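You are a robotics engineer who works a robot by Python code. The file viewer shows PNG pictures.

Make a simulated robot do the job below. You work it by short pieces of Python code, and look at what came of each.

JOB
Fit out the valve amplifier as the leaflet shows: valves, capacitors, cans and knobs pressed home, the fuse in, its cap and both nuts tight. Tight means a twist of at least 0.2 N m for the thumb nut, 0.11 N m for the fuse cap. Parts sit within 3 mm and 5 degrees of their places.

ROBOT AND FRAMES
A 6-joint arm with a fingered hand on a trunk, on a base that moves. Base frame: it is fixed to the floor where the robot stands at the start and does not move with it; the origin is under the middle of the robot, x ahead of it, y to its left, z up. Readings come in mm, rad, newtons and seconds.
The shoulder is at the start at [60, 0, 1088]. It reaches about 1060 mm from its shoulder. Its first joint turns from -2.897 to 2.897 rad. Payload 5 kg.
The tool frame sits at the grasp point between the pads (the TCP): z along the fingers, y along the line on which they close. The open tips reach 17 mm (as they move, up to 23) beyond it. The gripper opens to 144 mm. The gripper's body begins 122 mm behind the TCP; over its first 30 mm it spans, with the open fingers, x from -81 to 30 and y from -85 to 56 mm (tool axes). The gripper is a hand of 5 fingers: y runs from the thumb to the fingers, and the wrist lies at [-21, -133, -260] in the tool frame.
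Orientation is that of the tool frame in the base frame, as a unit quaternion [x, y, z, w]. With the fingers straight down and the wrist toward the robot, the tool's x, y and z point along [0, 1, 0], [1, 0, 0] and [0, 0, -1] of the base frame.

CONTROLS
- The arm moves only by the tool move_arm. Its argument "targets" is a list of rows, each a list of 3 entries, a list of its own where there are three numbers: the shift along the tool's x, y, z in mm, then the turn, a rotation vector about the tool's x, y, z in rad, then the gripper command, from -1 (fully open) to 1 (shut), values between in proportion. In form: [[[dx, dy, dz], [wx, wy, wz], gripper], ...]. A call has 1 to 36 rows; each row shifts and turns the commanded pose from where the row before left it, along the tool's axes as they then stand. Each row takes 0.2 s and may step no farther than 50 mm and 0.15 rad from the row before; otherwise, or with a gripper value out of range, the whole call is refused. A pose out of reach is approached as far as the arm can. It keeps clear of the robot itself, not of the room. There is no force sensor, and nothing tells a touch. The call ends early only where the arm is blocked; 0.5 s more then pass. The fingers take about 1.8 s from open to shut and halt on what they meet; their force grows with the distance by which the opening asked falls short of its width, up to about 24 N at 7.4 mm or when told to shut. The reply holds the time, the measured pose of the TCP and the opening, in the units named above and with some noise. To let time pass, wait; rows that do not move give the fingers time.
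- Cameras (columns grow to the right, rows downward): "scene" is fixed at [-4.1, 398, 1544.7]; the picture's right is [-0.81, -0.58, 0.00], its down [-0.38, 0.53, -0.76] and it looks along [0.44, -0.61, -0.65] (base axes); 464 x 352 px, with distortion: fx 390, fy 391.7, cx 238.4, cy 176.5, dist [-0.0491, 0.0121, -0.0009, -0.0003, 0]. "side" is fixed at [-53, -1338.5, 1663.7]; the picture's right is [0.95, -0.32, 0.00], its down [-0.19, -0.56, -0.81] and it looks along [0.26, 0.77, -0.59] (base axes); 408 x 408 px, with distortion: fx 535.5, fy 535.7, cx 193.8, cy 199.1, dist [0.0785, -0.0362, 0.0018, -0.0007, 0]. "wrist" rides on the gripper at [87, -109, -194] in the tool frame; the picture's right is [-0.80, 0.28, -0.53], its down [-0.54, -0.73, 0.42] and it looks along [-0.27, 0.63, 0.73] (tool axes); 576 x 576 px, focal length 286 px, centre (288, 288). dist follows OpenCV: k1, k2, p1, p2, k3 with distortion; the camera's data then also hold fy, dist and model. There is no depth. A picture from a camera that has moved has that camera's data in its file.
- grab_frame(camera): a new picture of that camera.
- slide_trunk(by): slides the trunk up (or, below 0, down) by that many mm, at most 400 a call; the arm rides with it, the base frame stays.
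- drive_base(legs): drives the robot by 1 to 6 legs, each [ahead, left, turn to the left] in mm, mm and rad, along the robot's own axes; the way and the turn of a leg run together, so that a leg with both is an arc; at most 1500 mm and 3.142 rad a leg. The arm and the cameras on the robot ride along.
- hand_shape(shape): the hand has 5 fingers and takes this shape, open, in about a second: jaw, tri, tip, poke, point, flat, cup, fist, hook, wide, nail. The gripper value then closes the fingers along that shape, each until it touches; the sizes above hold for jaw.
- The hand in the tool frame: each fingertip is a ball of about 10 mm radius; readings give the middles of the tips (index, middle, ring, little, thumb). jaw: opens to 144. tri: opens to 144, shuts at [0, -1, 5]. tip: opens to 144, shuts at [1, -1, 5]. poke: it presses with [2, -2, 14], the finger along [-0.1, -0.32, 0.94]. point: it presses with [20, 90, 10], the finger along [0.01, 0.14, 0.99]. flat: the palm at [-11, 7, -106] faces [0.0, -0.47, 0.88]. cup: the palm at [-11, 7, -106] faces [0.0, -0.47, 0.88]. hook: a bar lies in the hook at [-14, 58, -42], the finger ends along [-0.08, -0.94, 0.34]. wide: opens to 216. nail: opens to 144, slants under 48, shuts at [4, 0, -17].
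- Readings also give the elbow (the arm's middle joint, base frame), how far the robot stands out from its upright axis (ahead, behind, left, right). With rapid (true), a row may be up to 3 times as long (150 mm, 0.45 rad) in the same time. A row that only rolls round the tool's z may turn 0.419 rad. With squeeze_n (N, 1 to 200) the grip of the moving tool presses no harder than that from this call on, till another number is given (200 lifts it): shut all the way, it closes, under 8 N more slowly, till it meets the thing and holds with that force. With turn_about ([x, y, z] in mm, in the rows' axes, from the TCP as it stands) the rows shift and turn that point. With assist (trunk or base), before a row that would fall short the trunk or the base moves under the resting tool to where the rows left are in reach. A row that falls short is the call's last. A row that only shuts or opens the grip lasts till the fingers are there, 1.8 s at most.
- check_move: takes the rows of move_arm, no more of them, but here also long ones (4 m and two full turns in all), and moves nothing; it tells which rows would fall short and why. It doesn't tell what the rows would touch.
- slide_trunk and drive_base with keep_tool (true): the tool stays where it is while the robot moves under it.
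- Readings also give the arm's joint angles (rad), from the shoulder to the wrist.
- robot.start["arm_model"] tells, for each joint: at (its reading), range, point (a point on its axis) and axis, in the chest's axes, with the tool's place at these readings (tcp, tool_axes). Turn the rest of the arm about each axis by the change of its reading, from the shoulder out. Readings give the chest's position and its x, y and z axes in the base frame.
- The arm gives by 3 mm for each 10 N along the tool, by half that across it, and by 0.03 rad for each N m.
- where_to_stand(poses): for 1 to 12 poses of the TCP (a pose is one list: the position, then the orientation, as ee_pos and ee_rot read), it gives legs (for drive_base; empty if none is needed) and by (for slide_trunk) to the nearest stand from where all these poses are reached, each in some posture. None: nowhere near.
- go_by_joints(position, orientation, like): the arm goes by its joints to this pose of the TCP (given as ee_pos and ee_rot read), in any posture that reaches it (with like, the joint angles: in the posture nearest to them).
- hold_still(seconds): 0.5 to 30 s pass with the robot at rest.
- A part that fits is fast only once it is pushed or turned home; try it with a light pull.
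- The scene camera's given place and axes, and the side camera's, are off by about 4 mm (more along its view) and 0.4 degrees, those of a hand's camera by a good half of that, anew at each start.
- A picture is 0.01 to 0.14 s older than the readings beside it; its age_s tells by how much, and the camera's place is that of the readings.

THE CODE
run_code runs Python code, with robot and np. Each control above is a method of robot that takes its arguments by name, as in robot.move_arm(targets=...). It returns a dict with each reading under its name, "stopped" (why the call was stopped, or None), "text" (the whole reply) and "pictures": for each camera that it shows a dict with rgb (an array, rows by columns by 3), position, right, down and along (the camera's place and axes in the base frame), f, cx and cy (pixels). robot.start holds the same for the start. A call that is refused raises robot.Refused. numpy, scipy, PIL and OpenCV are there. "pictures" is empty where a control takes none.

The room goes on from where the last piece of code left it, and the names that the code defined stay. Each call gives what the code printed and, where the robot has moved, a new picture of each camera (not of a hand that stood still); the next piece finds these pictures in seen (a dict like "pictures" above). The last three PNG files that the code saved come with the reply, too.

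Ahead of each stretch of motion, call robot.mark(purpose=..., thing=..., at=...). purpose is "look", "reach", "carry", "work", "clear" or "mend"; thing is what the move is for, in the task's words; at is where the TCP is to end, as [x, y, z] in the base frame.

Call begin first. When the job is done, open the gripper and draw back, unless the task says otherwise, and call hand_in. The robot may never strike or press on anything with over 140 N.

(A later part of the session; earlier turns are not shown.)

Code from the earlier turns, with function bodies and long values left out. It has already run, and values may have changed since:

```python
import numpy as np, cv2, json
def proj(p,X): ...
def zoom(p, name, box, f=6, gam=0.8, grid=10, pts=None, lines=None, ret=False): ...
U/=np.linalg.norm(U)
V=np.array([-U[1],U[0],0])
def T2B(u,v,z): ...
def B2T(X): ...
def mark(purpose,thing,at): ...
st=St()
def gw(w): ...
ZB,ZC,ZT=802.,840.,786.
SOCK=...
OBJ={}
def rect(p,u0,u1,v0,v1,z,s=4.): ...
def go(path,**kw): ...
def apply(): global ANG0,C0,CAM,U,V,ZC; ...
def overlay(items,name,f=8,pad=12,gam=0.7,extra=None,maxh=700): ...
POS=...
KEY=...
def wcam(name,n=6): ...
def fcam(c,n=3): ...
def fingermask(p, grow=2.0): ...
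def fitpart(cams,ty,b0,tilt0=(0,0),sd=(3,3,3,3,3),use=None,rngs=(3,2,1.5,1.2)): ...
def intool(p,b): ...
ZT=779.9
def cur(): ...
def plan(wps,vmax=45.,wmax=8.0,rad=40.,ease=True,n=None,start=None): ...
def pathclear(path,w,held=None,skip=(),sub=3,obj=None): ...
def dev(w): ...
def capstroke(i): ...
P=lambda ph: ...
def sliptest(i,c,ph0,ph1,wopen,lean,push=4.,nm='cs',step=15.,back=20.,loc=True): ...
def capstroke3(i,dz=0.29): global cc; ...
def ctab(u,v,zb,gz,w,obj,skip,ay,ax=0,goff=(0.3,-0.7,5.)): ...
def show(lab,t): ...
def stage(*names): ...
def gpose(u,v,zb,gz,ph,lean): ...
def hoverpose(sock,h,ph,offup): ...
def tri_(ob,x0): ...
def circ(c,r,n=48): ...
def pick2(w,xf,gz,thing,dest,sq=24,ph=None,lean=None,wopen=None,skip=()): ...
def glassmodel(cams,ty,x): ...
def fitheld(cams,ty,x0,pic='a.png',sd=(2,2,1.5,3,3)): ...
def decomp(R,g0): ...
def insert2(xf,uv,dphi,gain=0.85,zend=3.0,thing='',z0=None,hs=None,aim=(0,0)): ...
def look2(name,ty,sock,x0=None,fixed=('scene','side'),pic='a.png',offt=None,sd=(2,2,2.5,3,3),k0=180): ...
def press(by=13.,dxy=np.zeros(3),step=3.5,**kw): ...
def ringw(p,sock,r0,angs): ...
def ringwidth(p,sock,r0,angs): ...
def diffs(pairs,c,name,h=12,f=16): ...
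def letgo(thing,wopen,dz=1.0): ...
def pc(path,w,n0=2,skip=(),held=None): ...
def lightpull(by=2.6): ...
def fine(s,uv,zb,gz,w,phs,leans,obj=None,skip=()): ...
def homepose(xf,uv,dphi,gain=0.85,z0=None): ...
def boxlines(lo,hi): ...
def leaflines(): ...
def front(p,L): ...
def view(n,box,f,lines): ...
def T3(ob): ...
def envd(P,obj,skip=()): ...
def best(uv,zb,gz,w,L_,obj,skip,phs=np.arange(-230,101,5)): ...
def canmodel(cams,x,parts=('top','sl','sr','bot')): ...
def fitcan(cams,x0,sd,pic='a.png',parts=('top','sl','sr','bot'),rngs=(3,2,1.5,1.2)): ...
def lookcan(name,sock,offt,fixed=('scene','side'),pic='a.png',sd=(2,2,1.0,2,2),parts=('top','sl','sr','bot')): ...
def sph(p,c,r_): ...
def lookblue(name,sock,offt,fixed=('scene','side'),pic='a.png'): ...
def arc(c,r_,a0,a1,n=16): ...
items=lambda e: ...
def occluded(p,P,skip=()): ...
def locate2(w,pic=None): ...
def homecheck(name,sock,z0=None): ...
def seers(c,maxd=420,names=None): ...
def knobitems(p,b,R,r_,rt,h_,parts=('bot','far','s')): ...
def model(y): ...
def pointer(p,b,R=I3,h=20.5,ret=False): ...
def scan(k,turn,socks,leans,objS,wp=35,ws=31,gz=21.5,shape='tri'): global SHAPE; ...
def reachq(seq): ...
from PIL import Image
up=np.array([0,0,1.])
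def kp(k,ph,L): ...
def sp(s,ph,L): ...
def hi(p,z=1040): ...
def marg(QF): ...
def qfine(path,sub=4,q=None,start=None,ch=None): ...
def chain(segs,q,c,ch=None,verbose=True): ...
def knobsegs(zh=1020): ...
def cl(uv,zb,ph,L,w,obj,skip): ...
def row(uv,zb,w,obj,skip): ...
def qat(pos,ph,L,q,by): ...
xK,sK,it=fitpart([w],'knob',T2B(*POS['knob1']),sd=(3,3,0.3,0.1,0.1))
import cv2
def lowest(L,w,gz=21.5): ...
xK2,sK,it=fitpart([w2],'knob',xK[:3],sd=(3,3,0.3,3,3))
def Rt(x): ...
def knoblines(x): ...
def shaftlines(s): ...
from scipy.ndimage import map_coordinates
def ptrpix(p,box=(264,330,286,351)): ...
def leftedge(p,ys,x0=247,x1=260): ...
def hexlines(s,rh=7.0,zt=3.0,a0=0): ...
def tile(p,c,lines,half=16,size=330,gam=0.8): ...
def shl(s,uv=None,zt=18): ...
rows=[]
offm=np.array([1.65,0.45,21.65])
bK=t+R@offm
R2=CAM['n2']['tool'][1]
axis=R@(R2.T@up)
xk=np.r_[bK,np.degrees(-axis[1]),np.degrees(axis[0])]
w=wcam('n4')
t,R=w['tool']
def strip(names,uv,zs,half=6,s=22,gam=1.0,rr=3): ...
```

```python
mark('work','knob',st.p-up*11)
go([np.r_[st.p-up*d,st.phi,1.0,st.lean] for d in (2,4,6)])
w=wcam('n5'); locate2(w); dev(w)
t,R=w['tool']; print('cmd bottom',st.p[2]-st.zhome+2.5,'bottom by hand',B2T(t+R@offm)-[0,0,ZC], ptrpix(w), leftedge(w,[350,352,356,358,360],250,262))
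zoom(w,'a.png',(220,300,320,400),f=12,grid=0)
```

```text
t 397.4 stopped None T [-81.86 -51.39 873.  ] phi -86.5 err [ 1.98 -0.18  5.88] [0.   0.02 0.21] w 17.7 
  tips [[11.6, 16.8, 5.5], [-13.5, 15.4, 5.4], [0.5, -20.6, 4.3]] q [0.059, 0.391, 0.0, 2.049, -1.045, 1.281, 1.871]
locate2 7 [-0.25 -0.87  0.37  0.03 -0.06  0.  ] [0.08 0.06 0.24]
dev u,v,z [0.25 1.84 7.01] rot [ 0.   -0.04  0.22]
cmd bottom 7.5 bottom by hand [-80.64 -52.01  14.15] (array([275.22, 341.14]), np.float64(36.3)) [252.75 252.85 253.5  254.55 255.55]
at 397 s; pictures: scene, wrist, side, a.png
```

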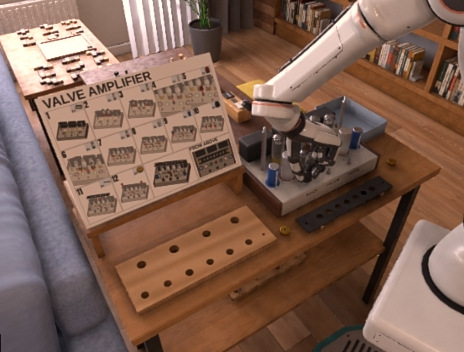

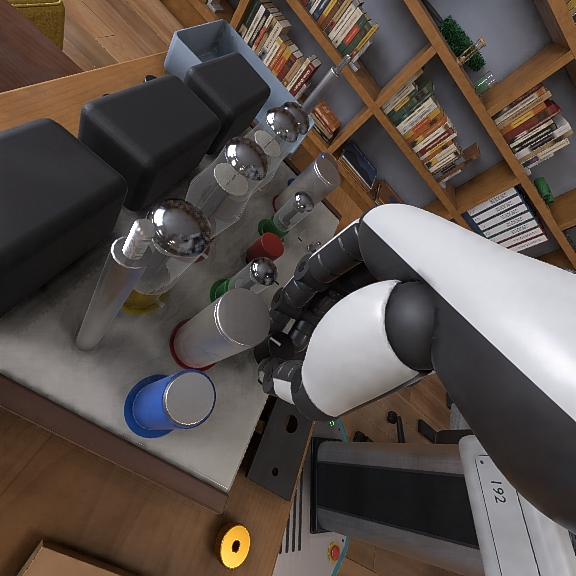

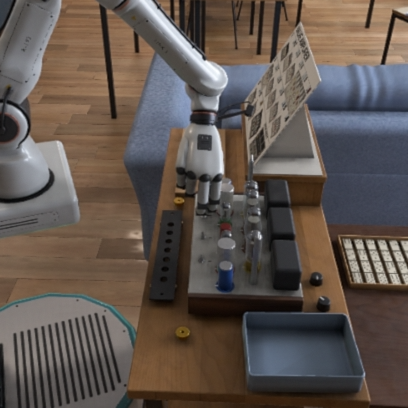

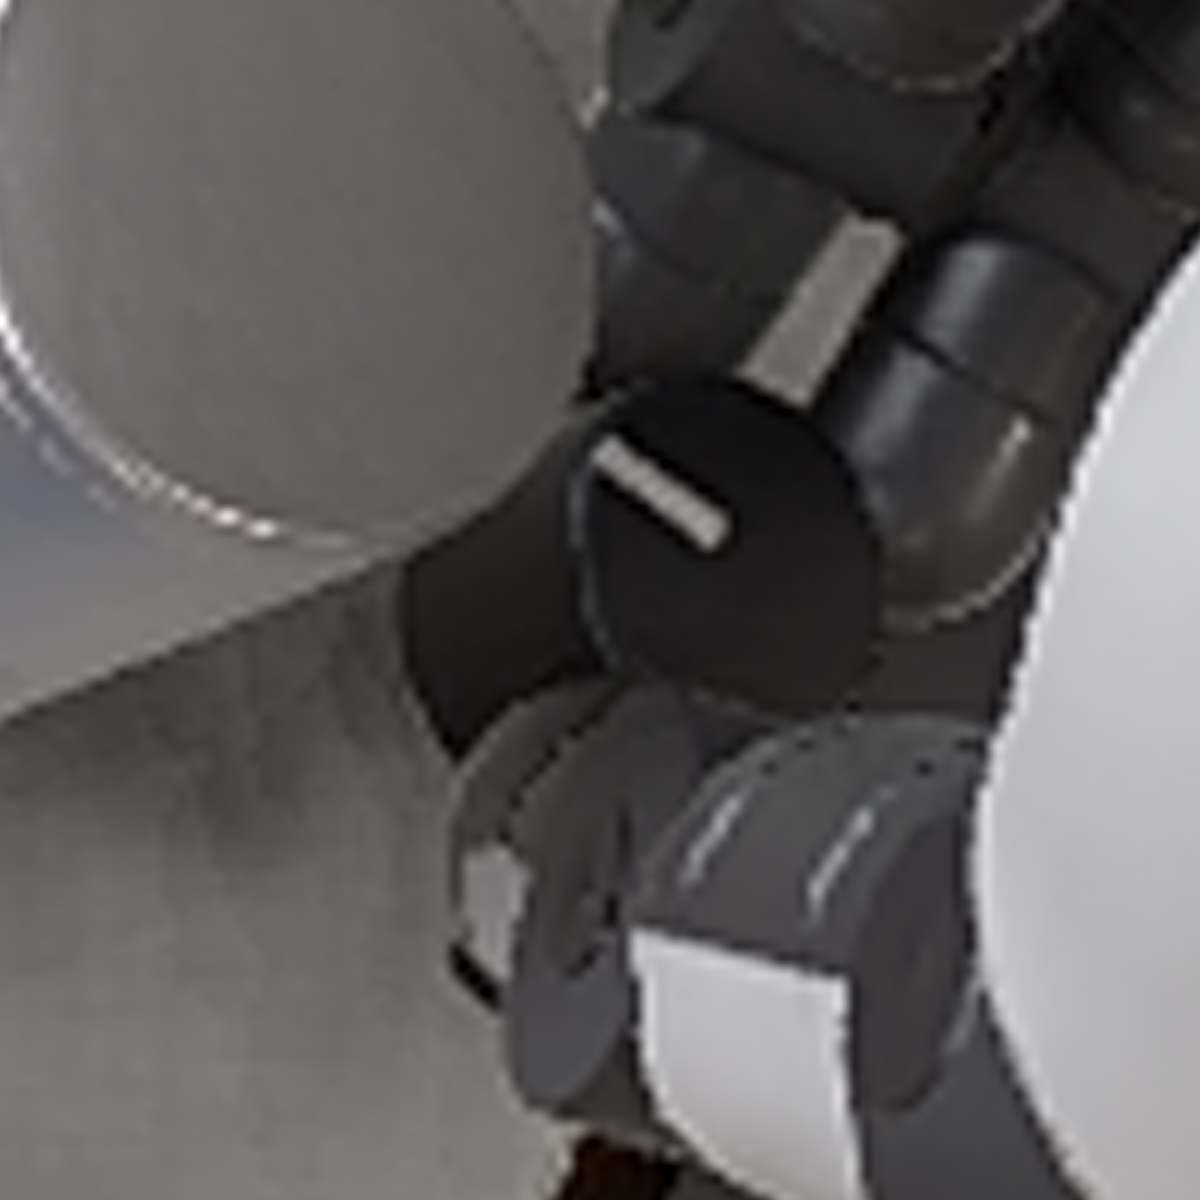

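```python
def ptr3(p,z,c,half=15,s=10):
    u,v,_=B2T(c)
    im=rect(p,u-half,u+half,v-half,v+half,z,s=s).astype(float).mean(2)
    n=im.shape[0]; uu=u-half+np.arange(im.shape[1])/s; vv=v+half-np.arange(n)/s
    UU,VV=np.meshgrid(uu,vv); rr=np.hypot(UU-u,VV-v)
    inner=rr<10.0
    bg=np.median(im[inner]); pk=np.percentile(im[inner],98.5)
    wgt=np.clip(im-(bg+0.35*(pk-bg)),0,None)*inner
    from scipy.ndimage import label
    lab,k=label(wgt>0); k=np.argmax(np.bincount(lab.ravel(),wgt.ravel())[1:])+1; wgt=wgt*(lab==k)
    cu,cv=(wgt*UU).sum()/wgt.sum(),(wgt*VV).sum()/wgt.sum()
    C=np.cov(np.c_[UU.ravel(),VV.ravel()].T,aweights=wgt.ravel()+1e-12); e,E=np.linalg.eigh(C); d=E[:,1]
    if d@np.array([cu-u,cv-v])<0: d=-d
    # inner end: half-max point along the axis
    ss=np.arange(-9,0,0.05); pr=map_coordinates(im,[(v+half-(cv+ss*d[1]))*s,((cu+ss*d[0])-(u-half))*s],order=1)
    top=np.median(pr[-40:]); i=np.where(pr<0.5*(top+bg))[0][-1]; end=np.array([cu,cv])+ss[i]*d
    return end,np.degrees(np.arctan2(-d[0],d[1]))
e,a=ptr3(CAM['n1'],ZT+21.7,xK[:3]); print('n1',e-B2T(xK[:3])[:2],a)
for hh in (21.0,21.7,22.2):
    e,a=ptr3(CAM['n1'],ZT+hh,xK[:3]); d=e-B2T(xK[:3])[:2]; ar=np.radians(a); print(hh,'along',d@[-np.sin(ar),np.cos(ar)],'across',d@[np.cos(ar),np.sin(ar)])
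e,a=ptr3(CAM['n2'],ZT+21.7,xK2[:3]); print('n2',e,a, 'centre',e-0.9*np.array([-np.sin(np.radians(a)),np.cos(np.radians(a))]))
for n in ('n3','n4','n5'):
    p=CAM[n]; t,R=p['tool']; b=t+R@offm
    e,a=ptr3(p,b[2]+21.7+(0.3 if n=='n5' else 0),b+R@(R2.T@up)*21.7); print(n,e,a,'by hand',B2T(b+R@(R2.T@up)*21.7))
```

```text
n1 [-1.03  1.61] 34.993119483134414
21.0 along 1.5815562200841349 across 0.4174965009374169
21.7 along 1.9037840934110135 across 0.08052228395615486
22.2 along 2.1182324709903373 across -0.1672921060221972
n2 [ -8.13 223.52] 32.15429163332943 centre [ -7.66 222.75]
n3 [-77.69 -50.1 ] -0.06731661794970606 by hand [-77.99 -52.5  887.14]
n4 [-80.34 -50.12] 0.7839087963517147 by hand [-80.58 -52.48 874.84]
n5 [-80.3 -49.7] 1.9942330962864758 by hand [-80.63 -52.03 874.12]
at 397 s; pictures: none, as the robot has not moved
```

```python
mark('mend','knob',st.p-up*5)
p0=st.p.copy(); sh=0.1*U-1.2*V; ph=st.phi-1.2
go([np.r_[p0+up*4,st.phi,1.0,st.lean],np.r_[p0+up*7.5+sh*0.5,st.phi-0.6,1.0,st.lean],np.r_[p0+up*7.5+sh,ph,1.0,st.lean]]+[np.r_[p0+up*d+sh,ph,1.0,st.lean] for d in (6,4.5,3,1.5)])
def knobstate(name,pic='a.png'):
    w=wcam(name); locate2(w); dev(w)
    t,R=w['tool']; b=t+R@offm; top=b+R@(R2.T@up)*21.7
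    e,a=ptr3(w,top[2],top)
    print('cmd bottom %.1f'%(st.p[2]-st.zhome+2.5),'bottom by hand',B2T(b)-[0,0,ZC],'top by pointer',e-1.9*np.array([-np.sin(np.radians(a)),np.cos(np.radians(a))]),'angle %.1f'%a)
    if pic: zoom(w,pic,(220,300,320,400),f=10,grid=0)
    return w
w=knobstate('n6')
```

```text
t 399.1 stopped None T [-80.54 -53.98 869.3 ] phi -87.7 err [ 0.23 -0.82  0.68] [-0.06  0.05  0.13] w 16.6 
  tips [[13.1, 16.9, 5.6], [-11.8, 16.0, 4.8], [0.5, -20.6, 4.3]] q [0.061, 0.403, 0.0, 2.046, -1.038, 1.286, 1.887]
locate2 8 [-0.13 -0.62  0.21  0.01 -0.03  0.04] [0.07 0.06 0.23]
dev u,v,z [0.84 1.13 0.82] rot [-0.04  0.04  0.12]
cmd bottom 9.0 bottom by hand [-79.94 -53.95   9.46] top by pointer [-79.6  -53.36] angle 2.9
at 399 s; pictures: scene, wrist, side, a.png
```

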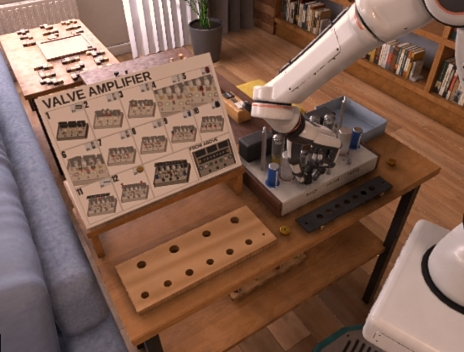

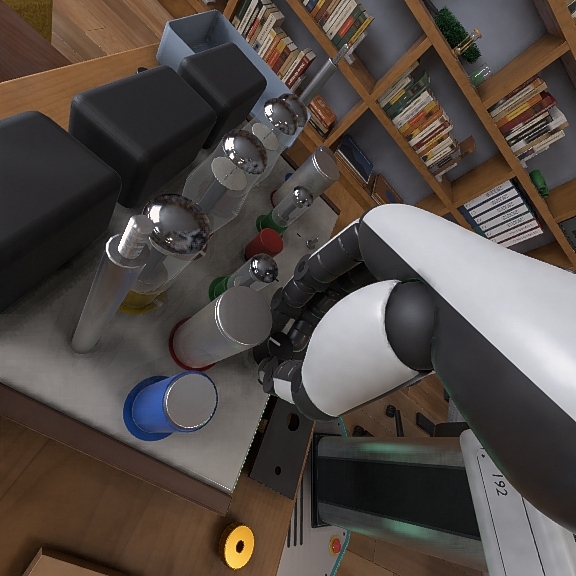

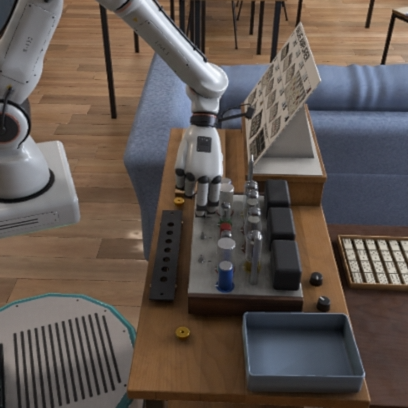

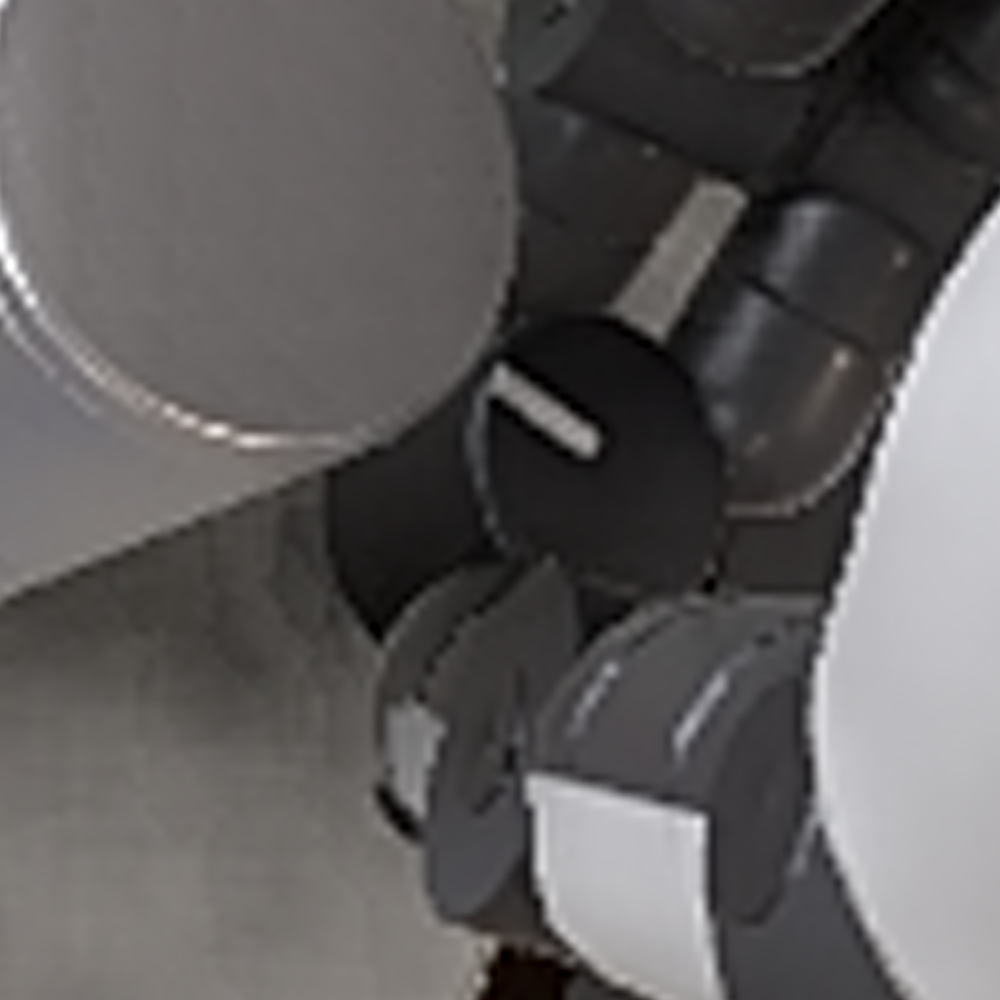

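```python
mark('work','knob',st.p-up*7)
p0=st.p.copy()
go([np.r_[p0-up*d+(0.15*V-0.2*U),st.phi-min(1.0,d/6),1.0,st.lean] for d in (3.5,7,10.5,13.5,16.5,16.5)])
w=knobstate('n7'); Sx7=fcam('scene',8); Dx7=fcam('side',8)
```

```text
t 400.4 stopped None T [-80.47 -54.71 860.5 ] phi -88.7 err [-0.68 -0.76  8.38] [-0.23 -0.03  0.33] w 17.4 
  tips [[11.8, 16.5, 5.9], [-13.4, 16.2, 5.1], [-1.1, -20.7, 2.8]] q [0.061, 0.429, 0.0, 2.037, -1.037, 1.279, 1.911]
locate2 7 [ 0.34 -0.79  0.15  0.03 -0.04 -0.1 ] [0.07 0.06 0.23]
dev u,v,z [0.86 1.28 9.02] rot [-0.2  -0.06  0.18]
cmd bottom -7.5 bottom by hand [-80.08 -53.6    1.15] top by pointer [-78.66 -54.86] angle 1.9
at 400 s; pictures: scene, wrist, side, a.png
```

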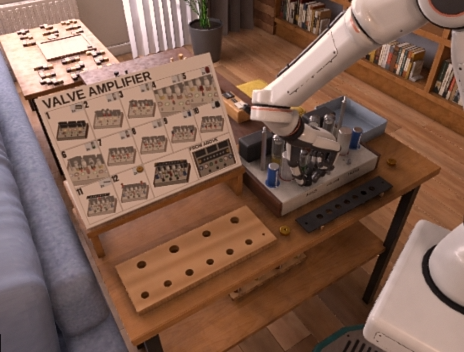

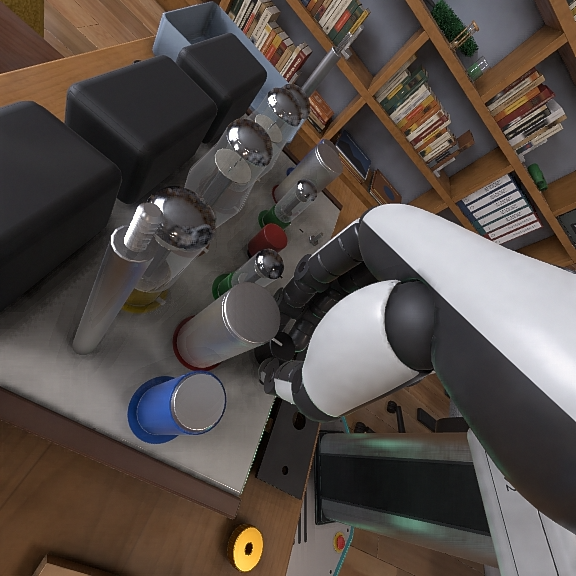

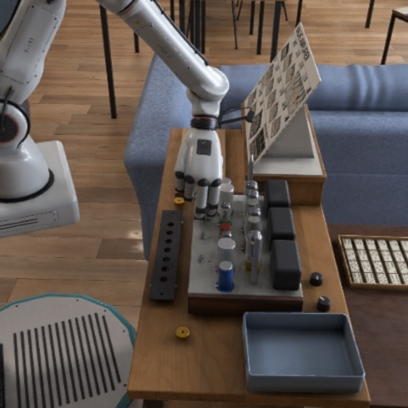

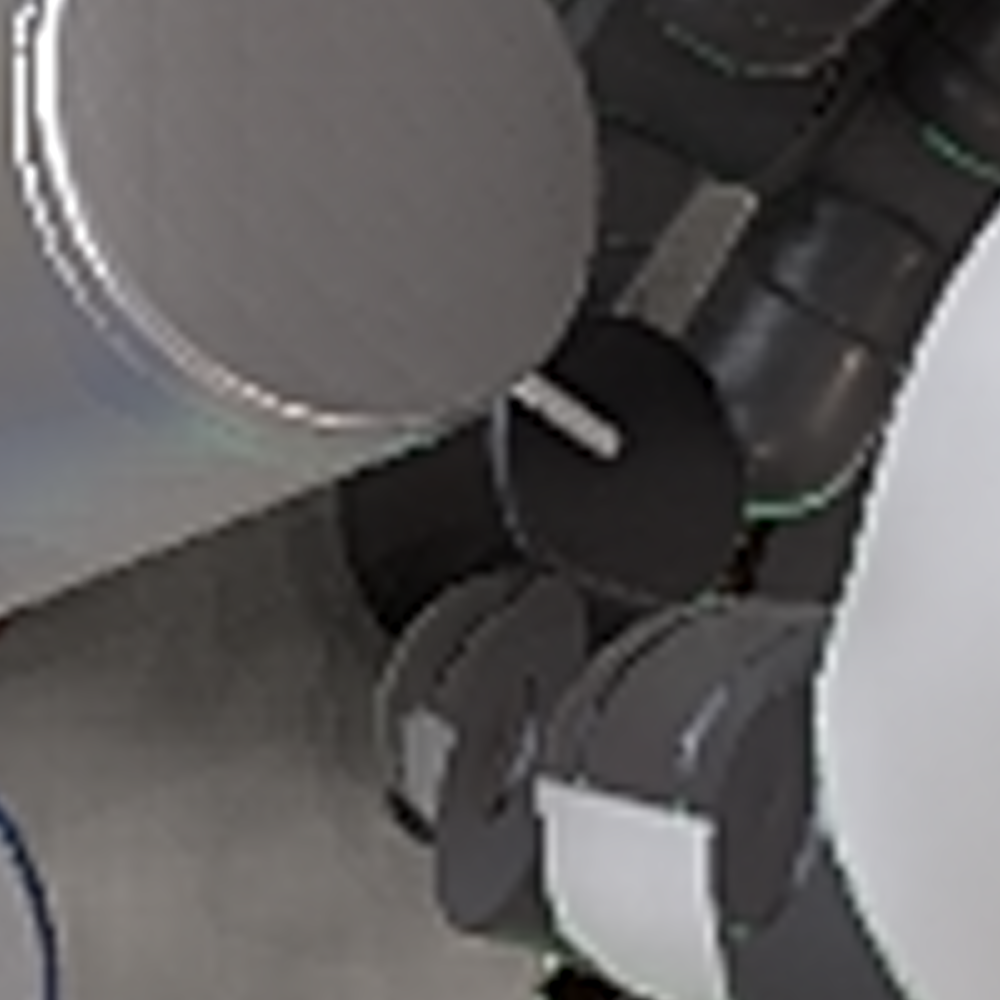

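```python
def knobz(w,s,zs=np.arange(20,30,0.25)):
    best=None
    for z in zs:
        e,a=ptr3(w,ZC+z,T2B(*SOCK[s],ZC+z)); c=e-1.9*np.array([-np.sin(np.radians(a)),np.cos(np.radians(a))])
        d=np.hypot(*(c-SOCK[s]))
        if best is None or d<best[0]: best=(round(d,2),'bottom',z-21.7,c,round(a,1))
    return best
print(knobz(w,'shaftL'))
print(knobz(CAM['n6'],'shaftL',np.arange(27,36,0.25)))
Image.fromarray(strip(['g5','q','c3','k5','cs23a','f6','k3'],SOCK['shaftL'],[ZC+z for z in (1,2,3,4)],half=10,s=13,rr=7)).save('a.png')
```

```text
(np.float64(0.56), 'bottom', np.float64(3.8000000000000007), array([-80.35, -53.43]), np.float64(1.2))
(np.float64(0.06), 'bottom', np.float64(10.05), array([-79.99, -53.06]), np.float64(2.5))
at 400 s; pictures: a.png
```

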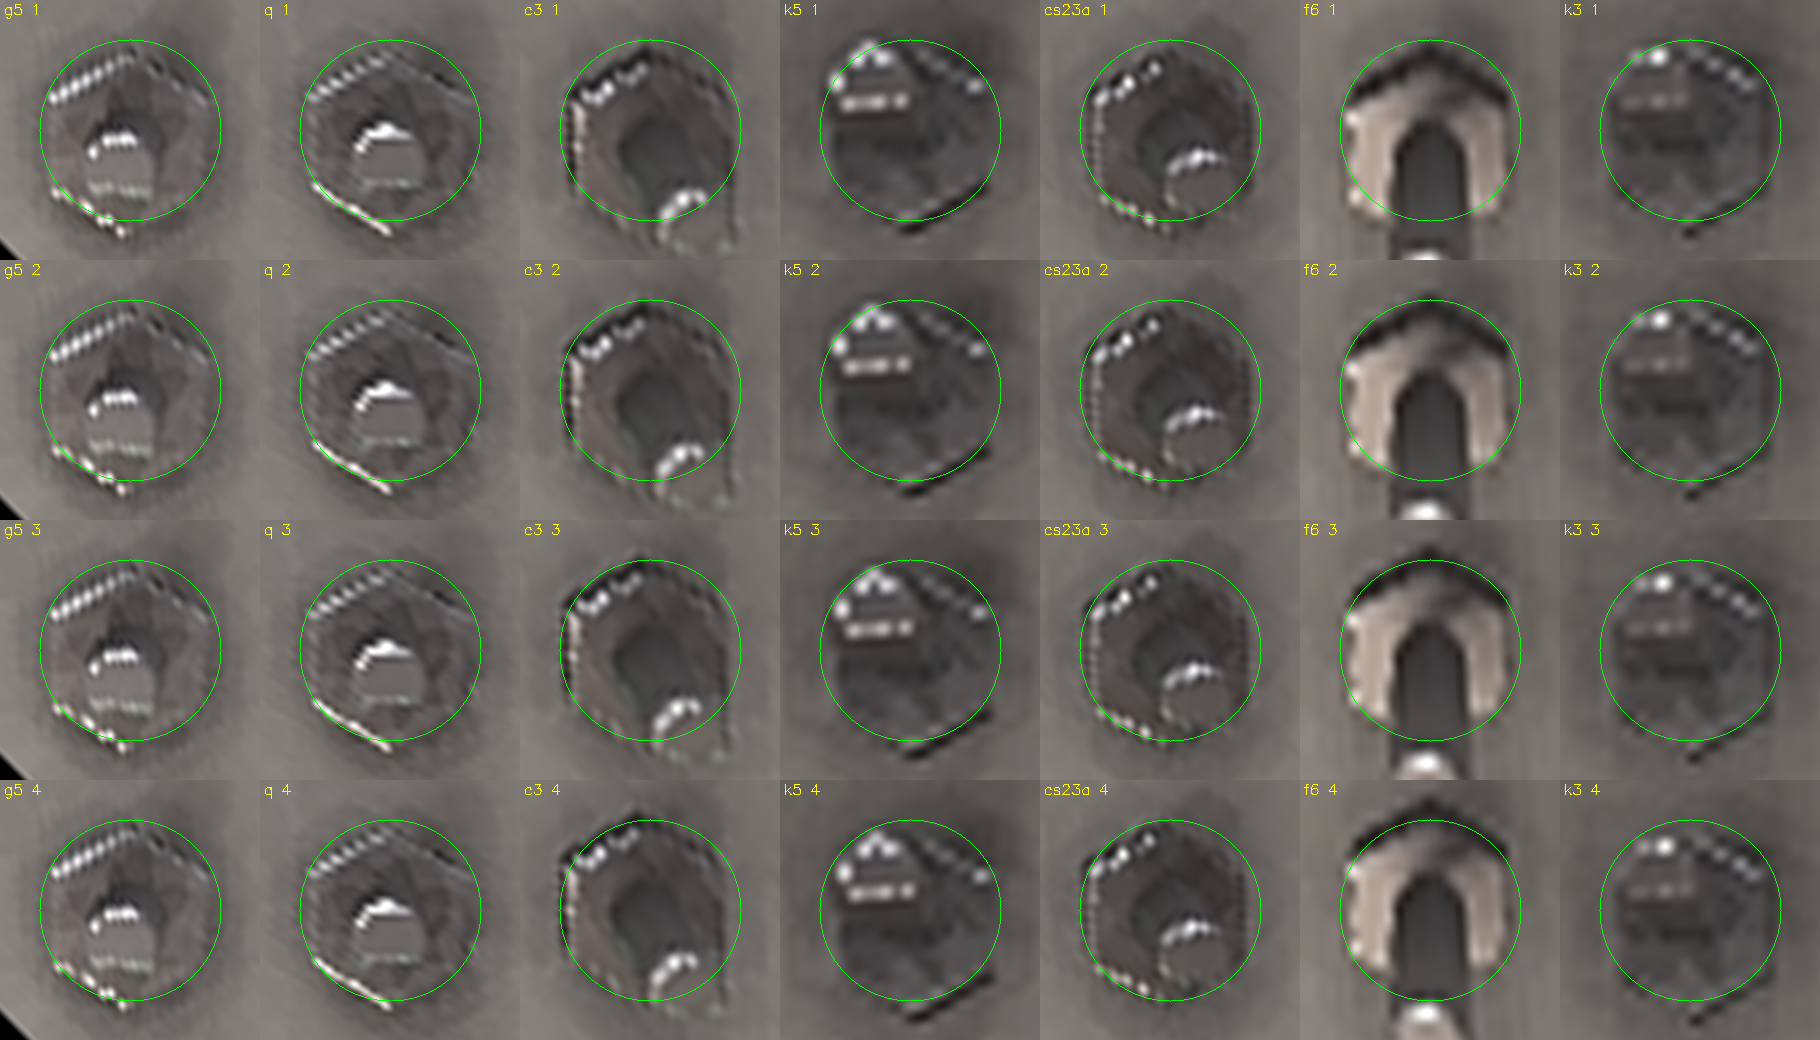

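```python
p0=st.p.copy()
go([np.r_[p0-up*d,st.phi,1.0,st.lean] for d in (2,4,4)])
w=knobstate('n8'); print(knobz(w,'shaftL')); Sx8=fcam('scene',8); Dx8=fcam('side',8)
```

```text
t 401.2 stopped None T [-81.05 -55.15 860.4 ] phi -88.7 err [-0.88 -0.06 12.28] [-0.24 -0.03  0.1 ] w 17.9 
  tips [[12.2, 17.9, 5.0], [-12.7, 15.9, 3.1], [-1.9, -19.6, 2.9]] q [0.059, 0.431, 0.0, 2.037, -1.037, 1.278, 1.916]
locate2 7 [ 0.75 -1.34 -0.13  0.05 -0.05 -0.03] [0.07 0.06 0.23]
dev u,v,z [ 0.83  1.49 12.39] rot [-0.22 -0.12  0.09]
cmd bottom -11.5 bottom by hand [-80.12 -53.36   0.53] top by pointer [-78.46 -55.41] angle -0.2
(np.float64(0.77), 'bottom', np.float64(3.8000000000000007), array([-80.49, -53.59]), np.float64(-0.4))
at 401 s; pictures: scene, wrist, side, a.png
```

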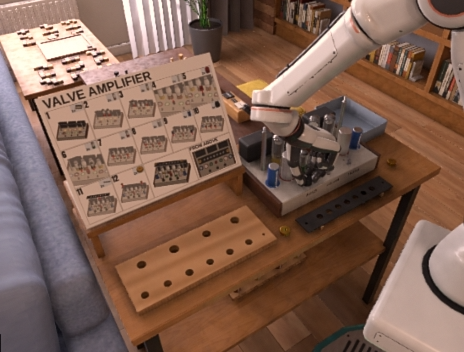

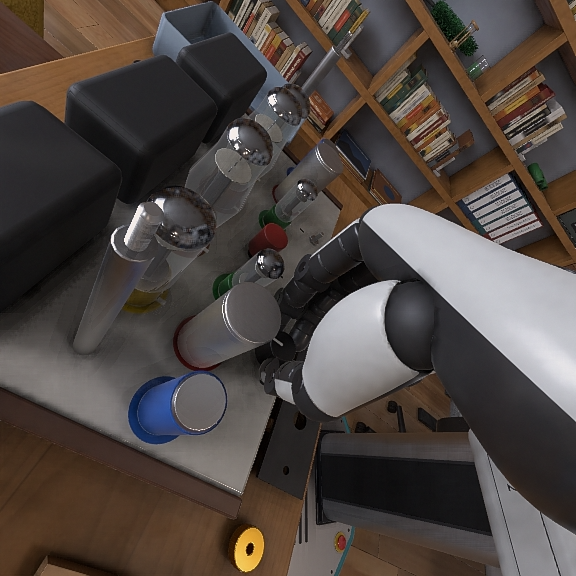

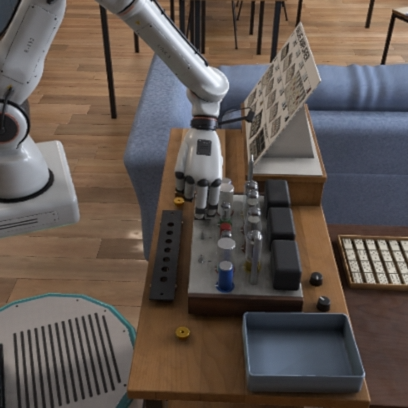

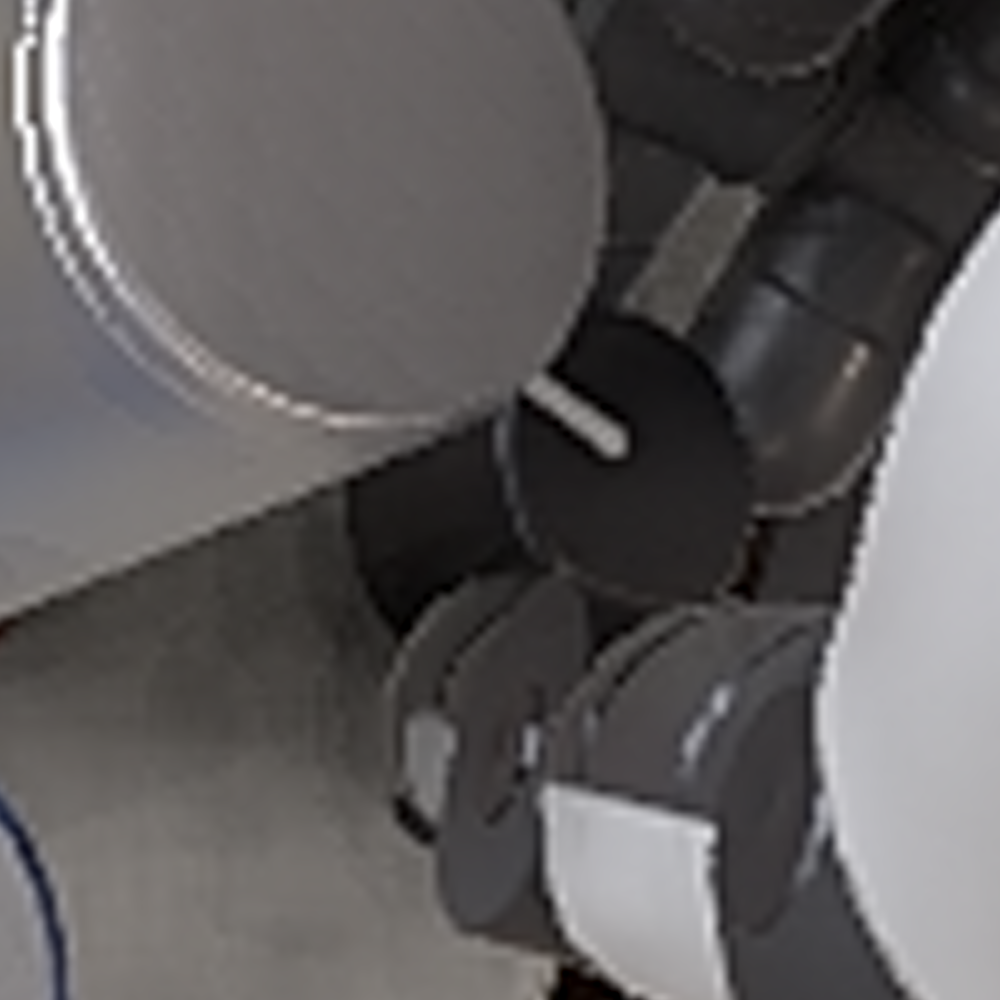

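```python
def cb(z): 
    p=st.p.copy(); p[2]=st.zhome-2.5+z; return np.r_[p,st.phi,1.0,st.lean]
go([cb(z) for z in (-5,0.5,2.5,4.2,5.4)])
w=knobstate('n9'); print(knobz(w,'shaftL')); Sx9=fcam('scene',8); Dx9=fcam('side',8)
```

```text
t 402.4 stopped None T [-82.04 -54.24 862.5 ] phi -88.7 err [ 0.32  0.54 -2.52] [-0.08  0.17  0.33] w 17.1 
  tips [[12.9, 15.8, 6.1], [-12.9, 15.9, 5.5], [-0.5, -19.8, 2.5]] q [0.059, 0.421, 0.0, 2.04, -1.035, 1.286, 1.902]
locate2 7 [ 0.91 -1.24  1.07 -0.02 -0.05 -0.03] [0.07 0.06 0.23]
dev u,v,z [ 0.3   0.94 -1.96] rot [-0.06  0.16  0.28]
cmd bottom 5.4 bottom by hand [-80.66 -54.03   3.08] top by pointer [-79.88 -54.23] angle 0.9
(np.float64(0.85), 'bottom', np.float64(4.050000000000001), array([-80.49, -53.7 ]), np.float64(0.7))
at 402 s; pictures: scene, wrist, side, a.png
```

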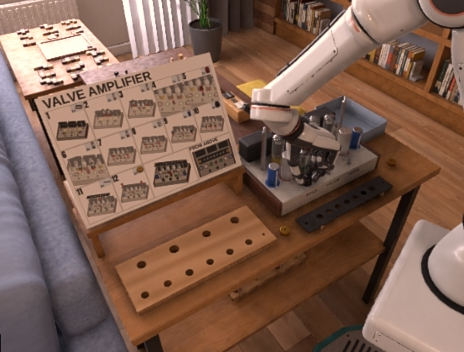

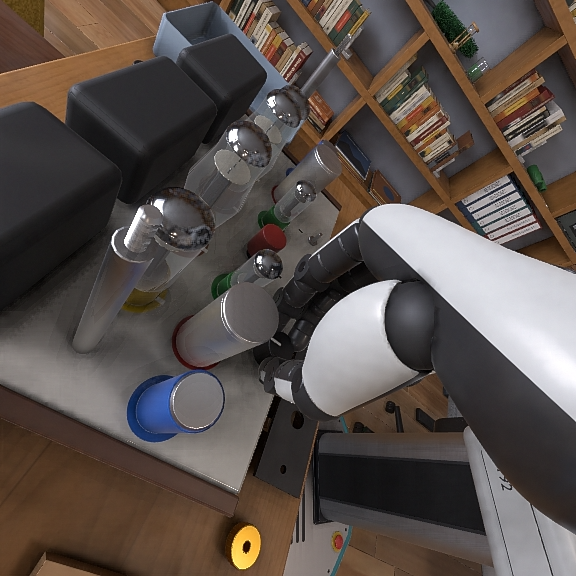

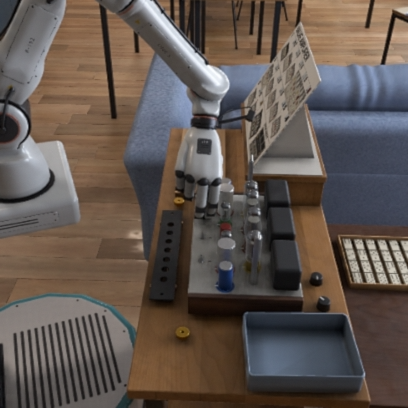

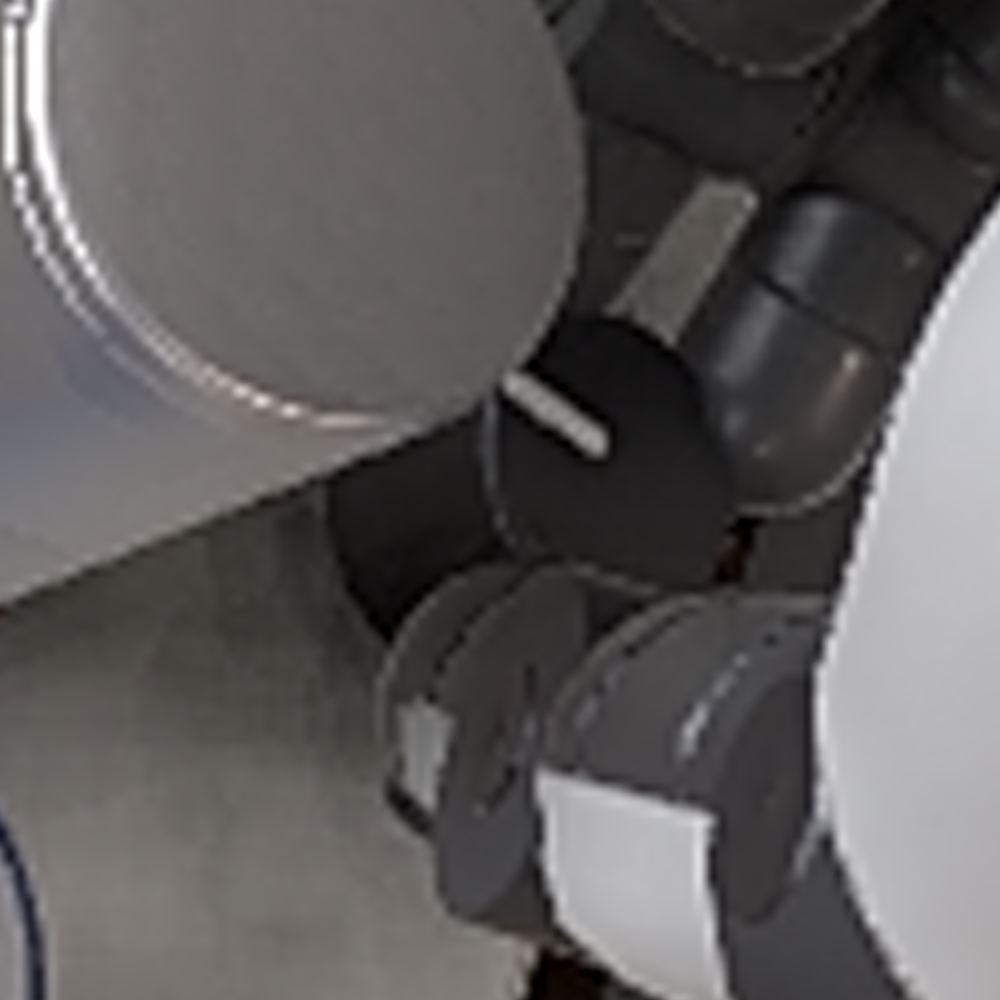

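```python
OBJ['shaftL']=['knob',-80,-53,ZC+3.5]
for L in [(0,0),(0,3),(0,6),(2,3),(2,5),(3,0)]:
    print(L,lowest(L,35)[0],[ (ph,cl(POS['knob3'],ZT,ph,L,35,OBJ,('knob3','table')),cl(SOCK['shaftR'],ZC+3,ph-131,L,31,OBJ,('shaftR','chassis'))) for ph in (44,47,50)])
```

```text
(0, 0) 6.5 [(44, (0.3, 'post1'), (11.5, 'canR')), (47, (5.8, 'post1'), (10.0, 'canR')), (50, (8.0, 'chassis'), (8.4, 'canR'))]
(0, 3) 5.8 [(44, (5.9, 'chassis'), (11.5, 'canR')), (47, (7.7, 'chassis'), (10.2, 'canR')), (50, (9.7, 'chassis'), (8.7, 'canR'))]
(0, 6) 5.1 [(44, (7.4, 'chassis'), (11.6, 'canR')), (47, (9.4, 'chassis'), (10.3, 'canR')), (50, (11.4, 'chassis'), (8.9, 'canR'))]
(2, 3) 4.9 [(44, (7.1, 'chassis'), (11.5, 'canR')), (47, (8.9, 'chassis'), (10.2, 'canR')), (50, (10.8, 'chassis'), (8.7, 'canR'))]
(2, 5) 4.4 [(44, (8.1, 'chassis'), (11.5, 'canR')), (47, (10.0, 'chassis'), (10.3, 'canR')), (50, (11.9, 'chassis'), (8.9, 'canR'))]
(3, 0) 5.1 [(44, (4.7, 'post1'), (11.5, 'canR')), (47, (7.9, 'post1'), (10.0, 'canR')), (50, (9.7, 'chassis'), (8.4, 'canR'))]
at 402 s; pictures: none, as the robot has not moved
```

```python
L3=(0,6); ph3=47.5
hov=gpose(*POS['knob3'][:2],ZT,21.5+38,ph3,L3)
c=np.array(cur()); c[2]-=1; c[4]=gw(32)
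for z1,z2,rad in [(1015,1025,70),(1025,1030,60)]:
    wps=[(st.p+up*50,st.phi,gw(33),25,st.lean),(np.r_[st.p[:2],z1]+10*U,st.phi+12,gw(35),rad,(0,-4)),(hi(hov,z2),ph3-3,gw(35),rad,L3),(hov,ph3,gw(35),0,L3)]
    path=plan(wps)
    print(len(path),pc(path,35,2,('shaftL','knob3','table')),marg(qfine(path)[1]))
print(pathclear([np.r_[st.p,st.phi,gw(32),st.lean]],32,skip=('shaftL',)))
```

```text
24 ((14.4, 'chassis', 0), (16.8, 'chassis', 21)) (0.44, np.int64(3))
24 ((14.5, 'chassis', 0), (16.8, 'chassis', 21)) (0.45, np.int64(3))
((10.5, 'chassis', 0), (1000000000.0,))
at 402 s; pictures: none, as the robot has not moved
```

```python
letgo('knob',33,dz=2.5)
wps=[(st.p+up*50,st.phi,gw(33),25,st.lean),(np.r_[st.p[:2],1015]+10*U,st.phi+12,gw(35),70,(0,-4)),(hi(hov,1025),ph3-3,gw(35),70,L3),(hov,ph3,gw(35),0,L3)]
path=plan(wps)
mark('reach','knob',gpose(*POS['knob3'][:2],ZT,21.5,ph3,L3))
go(path)
def knobpick(name,k):
    w=wcam(name); dev(w); fingermask(w)
    xK,sK,it=fitpart([w],'knob',T2B(*POS[k]),sd=(3,3,0.3,0.05,0.05))
    e,a=ptr3(w,ZT+21.7,xK[:3]); c=e-1.9*np.array([-np.sin(np.radians(a)),np.cos(np.radians(a))])
    print('outline',B2T(xK[:3]),sK[:2],'by pointer',c,'angle',a,'in tool',intool(w,xK[:3]))
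    overlay(it,'a.png',f=12,pad=14)
    return w,xK
w,xK=knobpick('n10','knob3')
```

```text
t 409.3 stopped None T [151.81 217.26 837.5 ] phi 47.5 err [ 0.97 -1.42 -1.84] [0.13 0.13 0.01] w 37.0 
  tips [[13.3, 26.8, 4.8], [-12.6, 27.9, 5.0], [-1.4, -28.9, 3.8]] q [0.859, 1.246, 0.0, 0.642, 0.257, 1.491, -1.941]
dev u,v,z [ 0.51  2.09 -1.41] rot [0.17 0.08 0.06]
outline [151.23 214.65 779.81] [0.21 0.11] by pointer [151.18 215.22] angle 131.8307331316516 in tool [-3.78 -2.15 58.06]
at 409 s; pictures: scene, wrist, side, a.png
```

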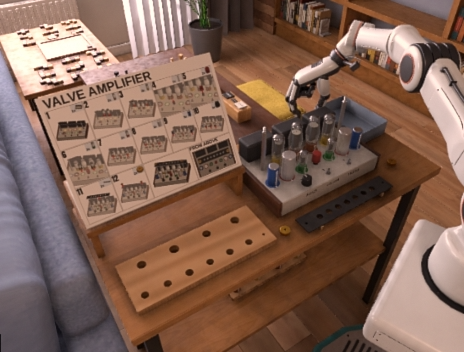

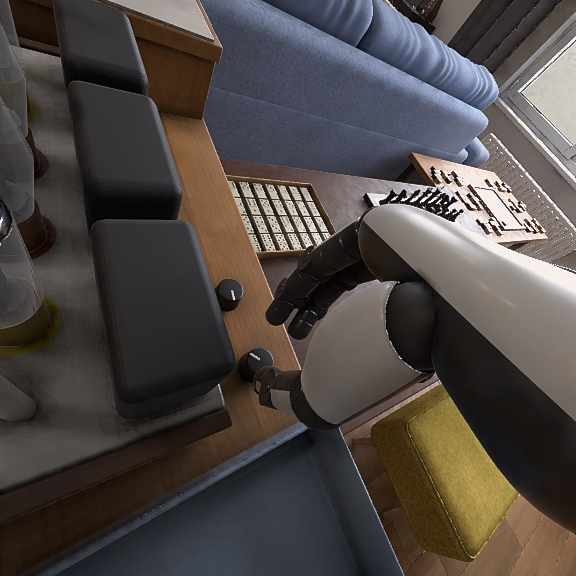

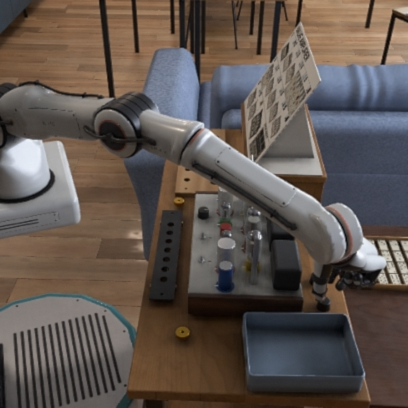

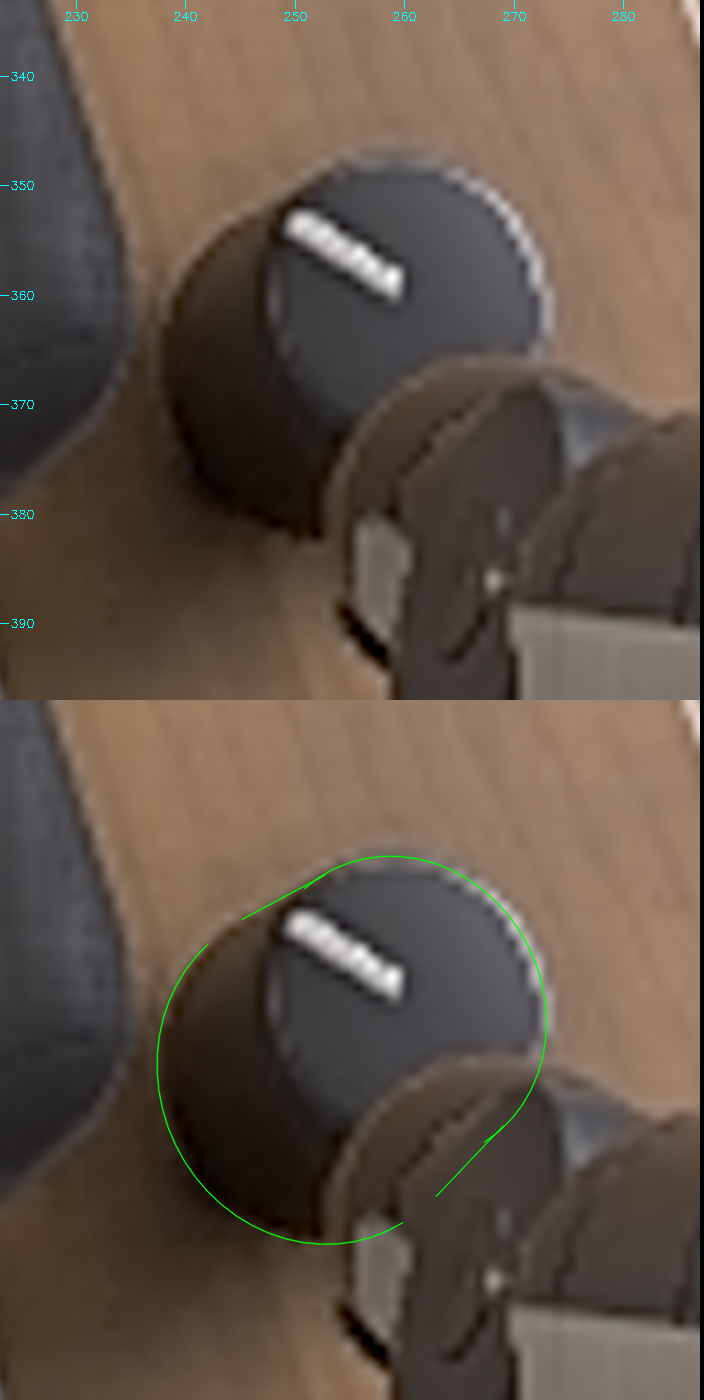

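```python
x2_,s2_,it=fitpart([w],'knob',T2B(*POS['knob2']),sd=(3,3,0.3,0.05,0.05))
e,a=ptr3(w,ZT+21.7,x2_[:3]); print('knob2',B2T(x2_[:3]),e-1.9*np.array([-np.sin(np.radians(a)),np.cos(np.radians(a))]),a)
xK[:3]=T2B(151.2,214.9,779.9); KEY['knob3']=131.8
off,offup=pick2(w,xK,21.3,'knob',sp('shaftR',-84.3,L3),ph=47.5,lean=L3,wopen=35,skip=('knob3','table'))
print(off,offup)
w2=wcam('n11'); dev(w2); fingermask(w2)
R2=w2['tool'][1]
x2u,s2,it=fitpart([w2],'knob',xK[:3],sd=(3,3,0.3,0.05,0.05)); 
e,a=ptr3(w2,ZT+21.7,x2u[:3]); c=e-1.9*np.array([-np.sin(np.radians(a)),np.cos(np.radians(a))])
print('outline',B2T(x2u[:3]),intool(w2,x2u[:3]),'pointer',c,a,intool(w2,T2B(*c,ZT)))
overlay(it,'a.png',f=12,pad=14)
```

```text
knob2 [ 75.96 209.81 779.83] [ 75.56 209.97] -94.4945890896107
way down (7.8, 'chassis', 3)
t 411.8 stopped None T [150.   214.74 802.  ] phi 47.5 err [ 1.06  0.37 -0.13] [0.07 0.03 0.01] w 20.4 
  tips [[13.3, 15.7, 5.8], [-12.6, 20.3, 6.4], [0.9, -24.8, 4.5]] q [0.859, 1.29, 0.0, 0.651, 0.288, 1.438, -1.96]
[-1.4  -0.7  21.21] [ 0.82 -0.7  21.24]
dev u,v,z [-0.97  1.52  0.17] rot [0.12 0.07 0.05]
outline [151.02 214.47 779.91] [-2.56 -1.55 22.24] pointer [150.71 214.81] 132.92236390326585 [-2.6  -1.1  22.24]
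at 412 s; pictures: scene, wrist, side, a.png
```

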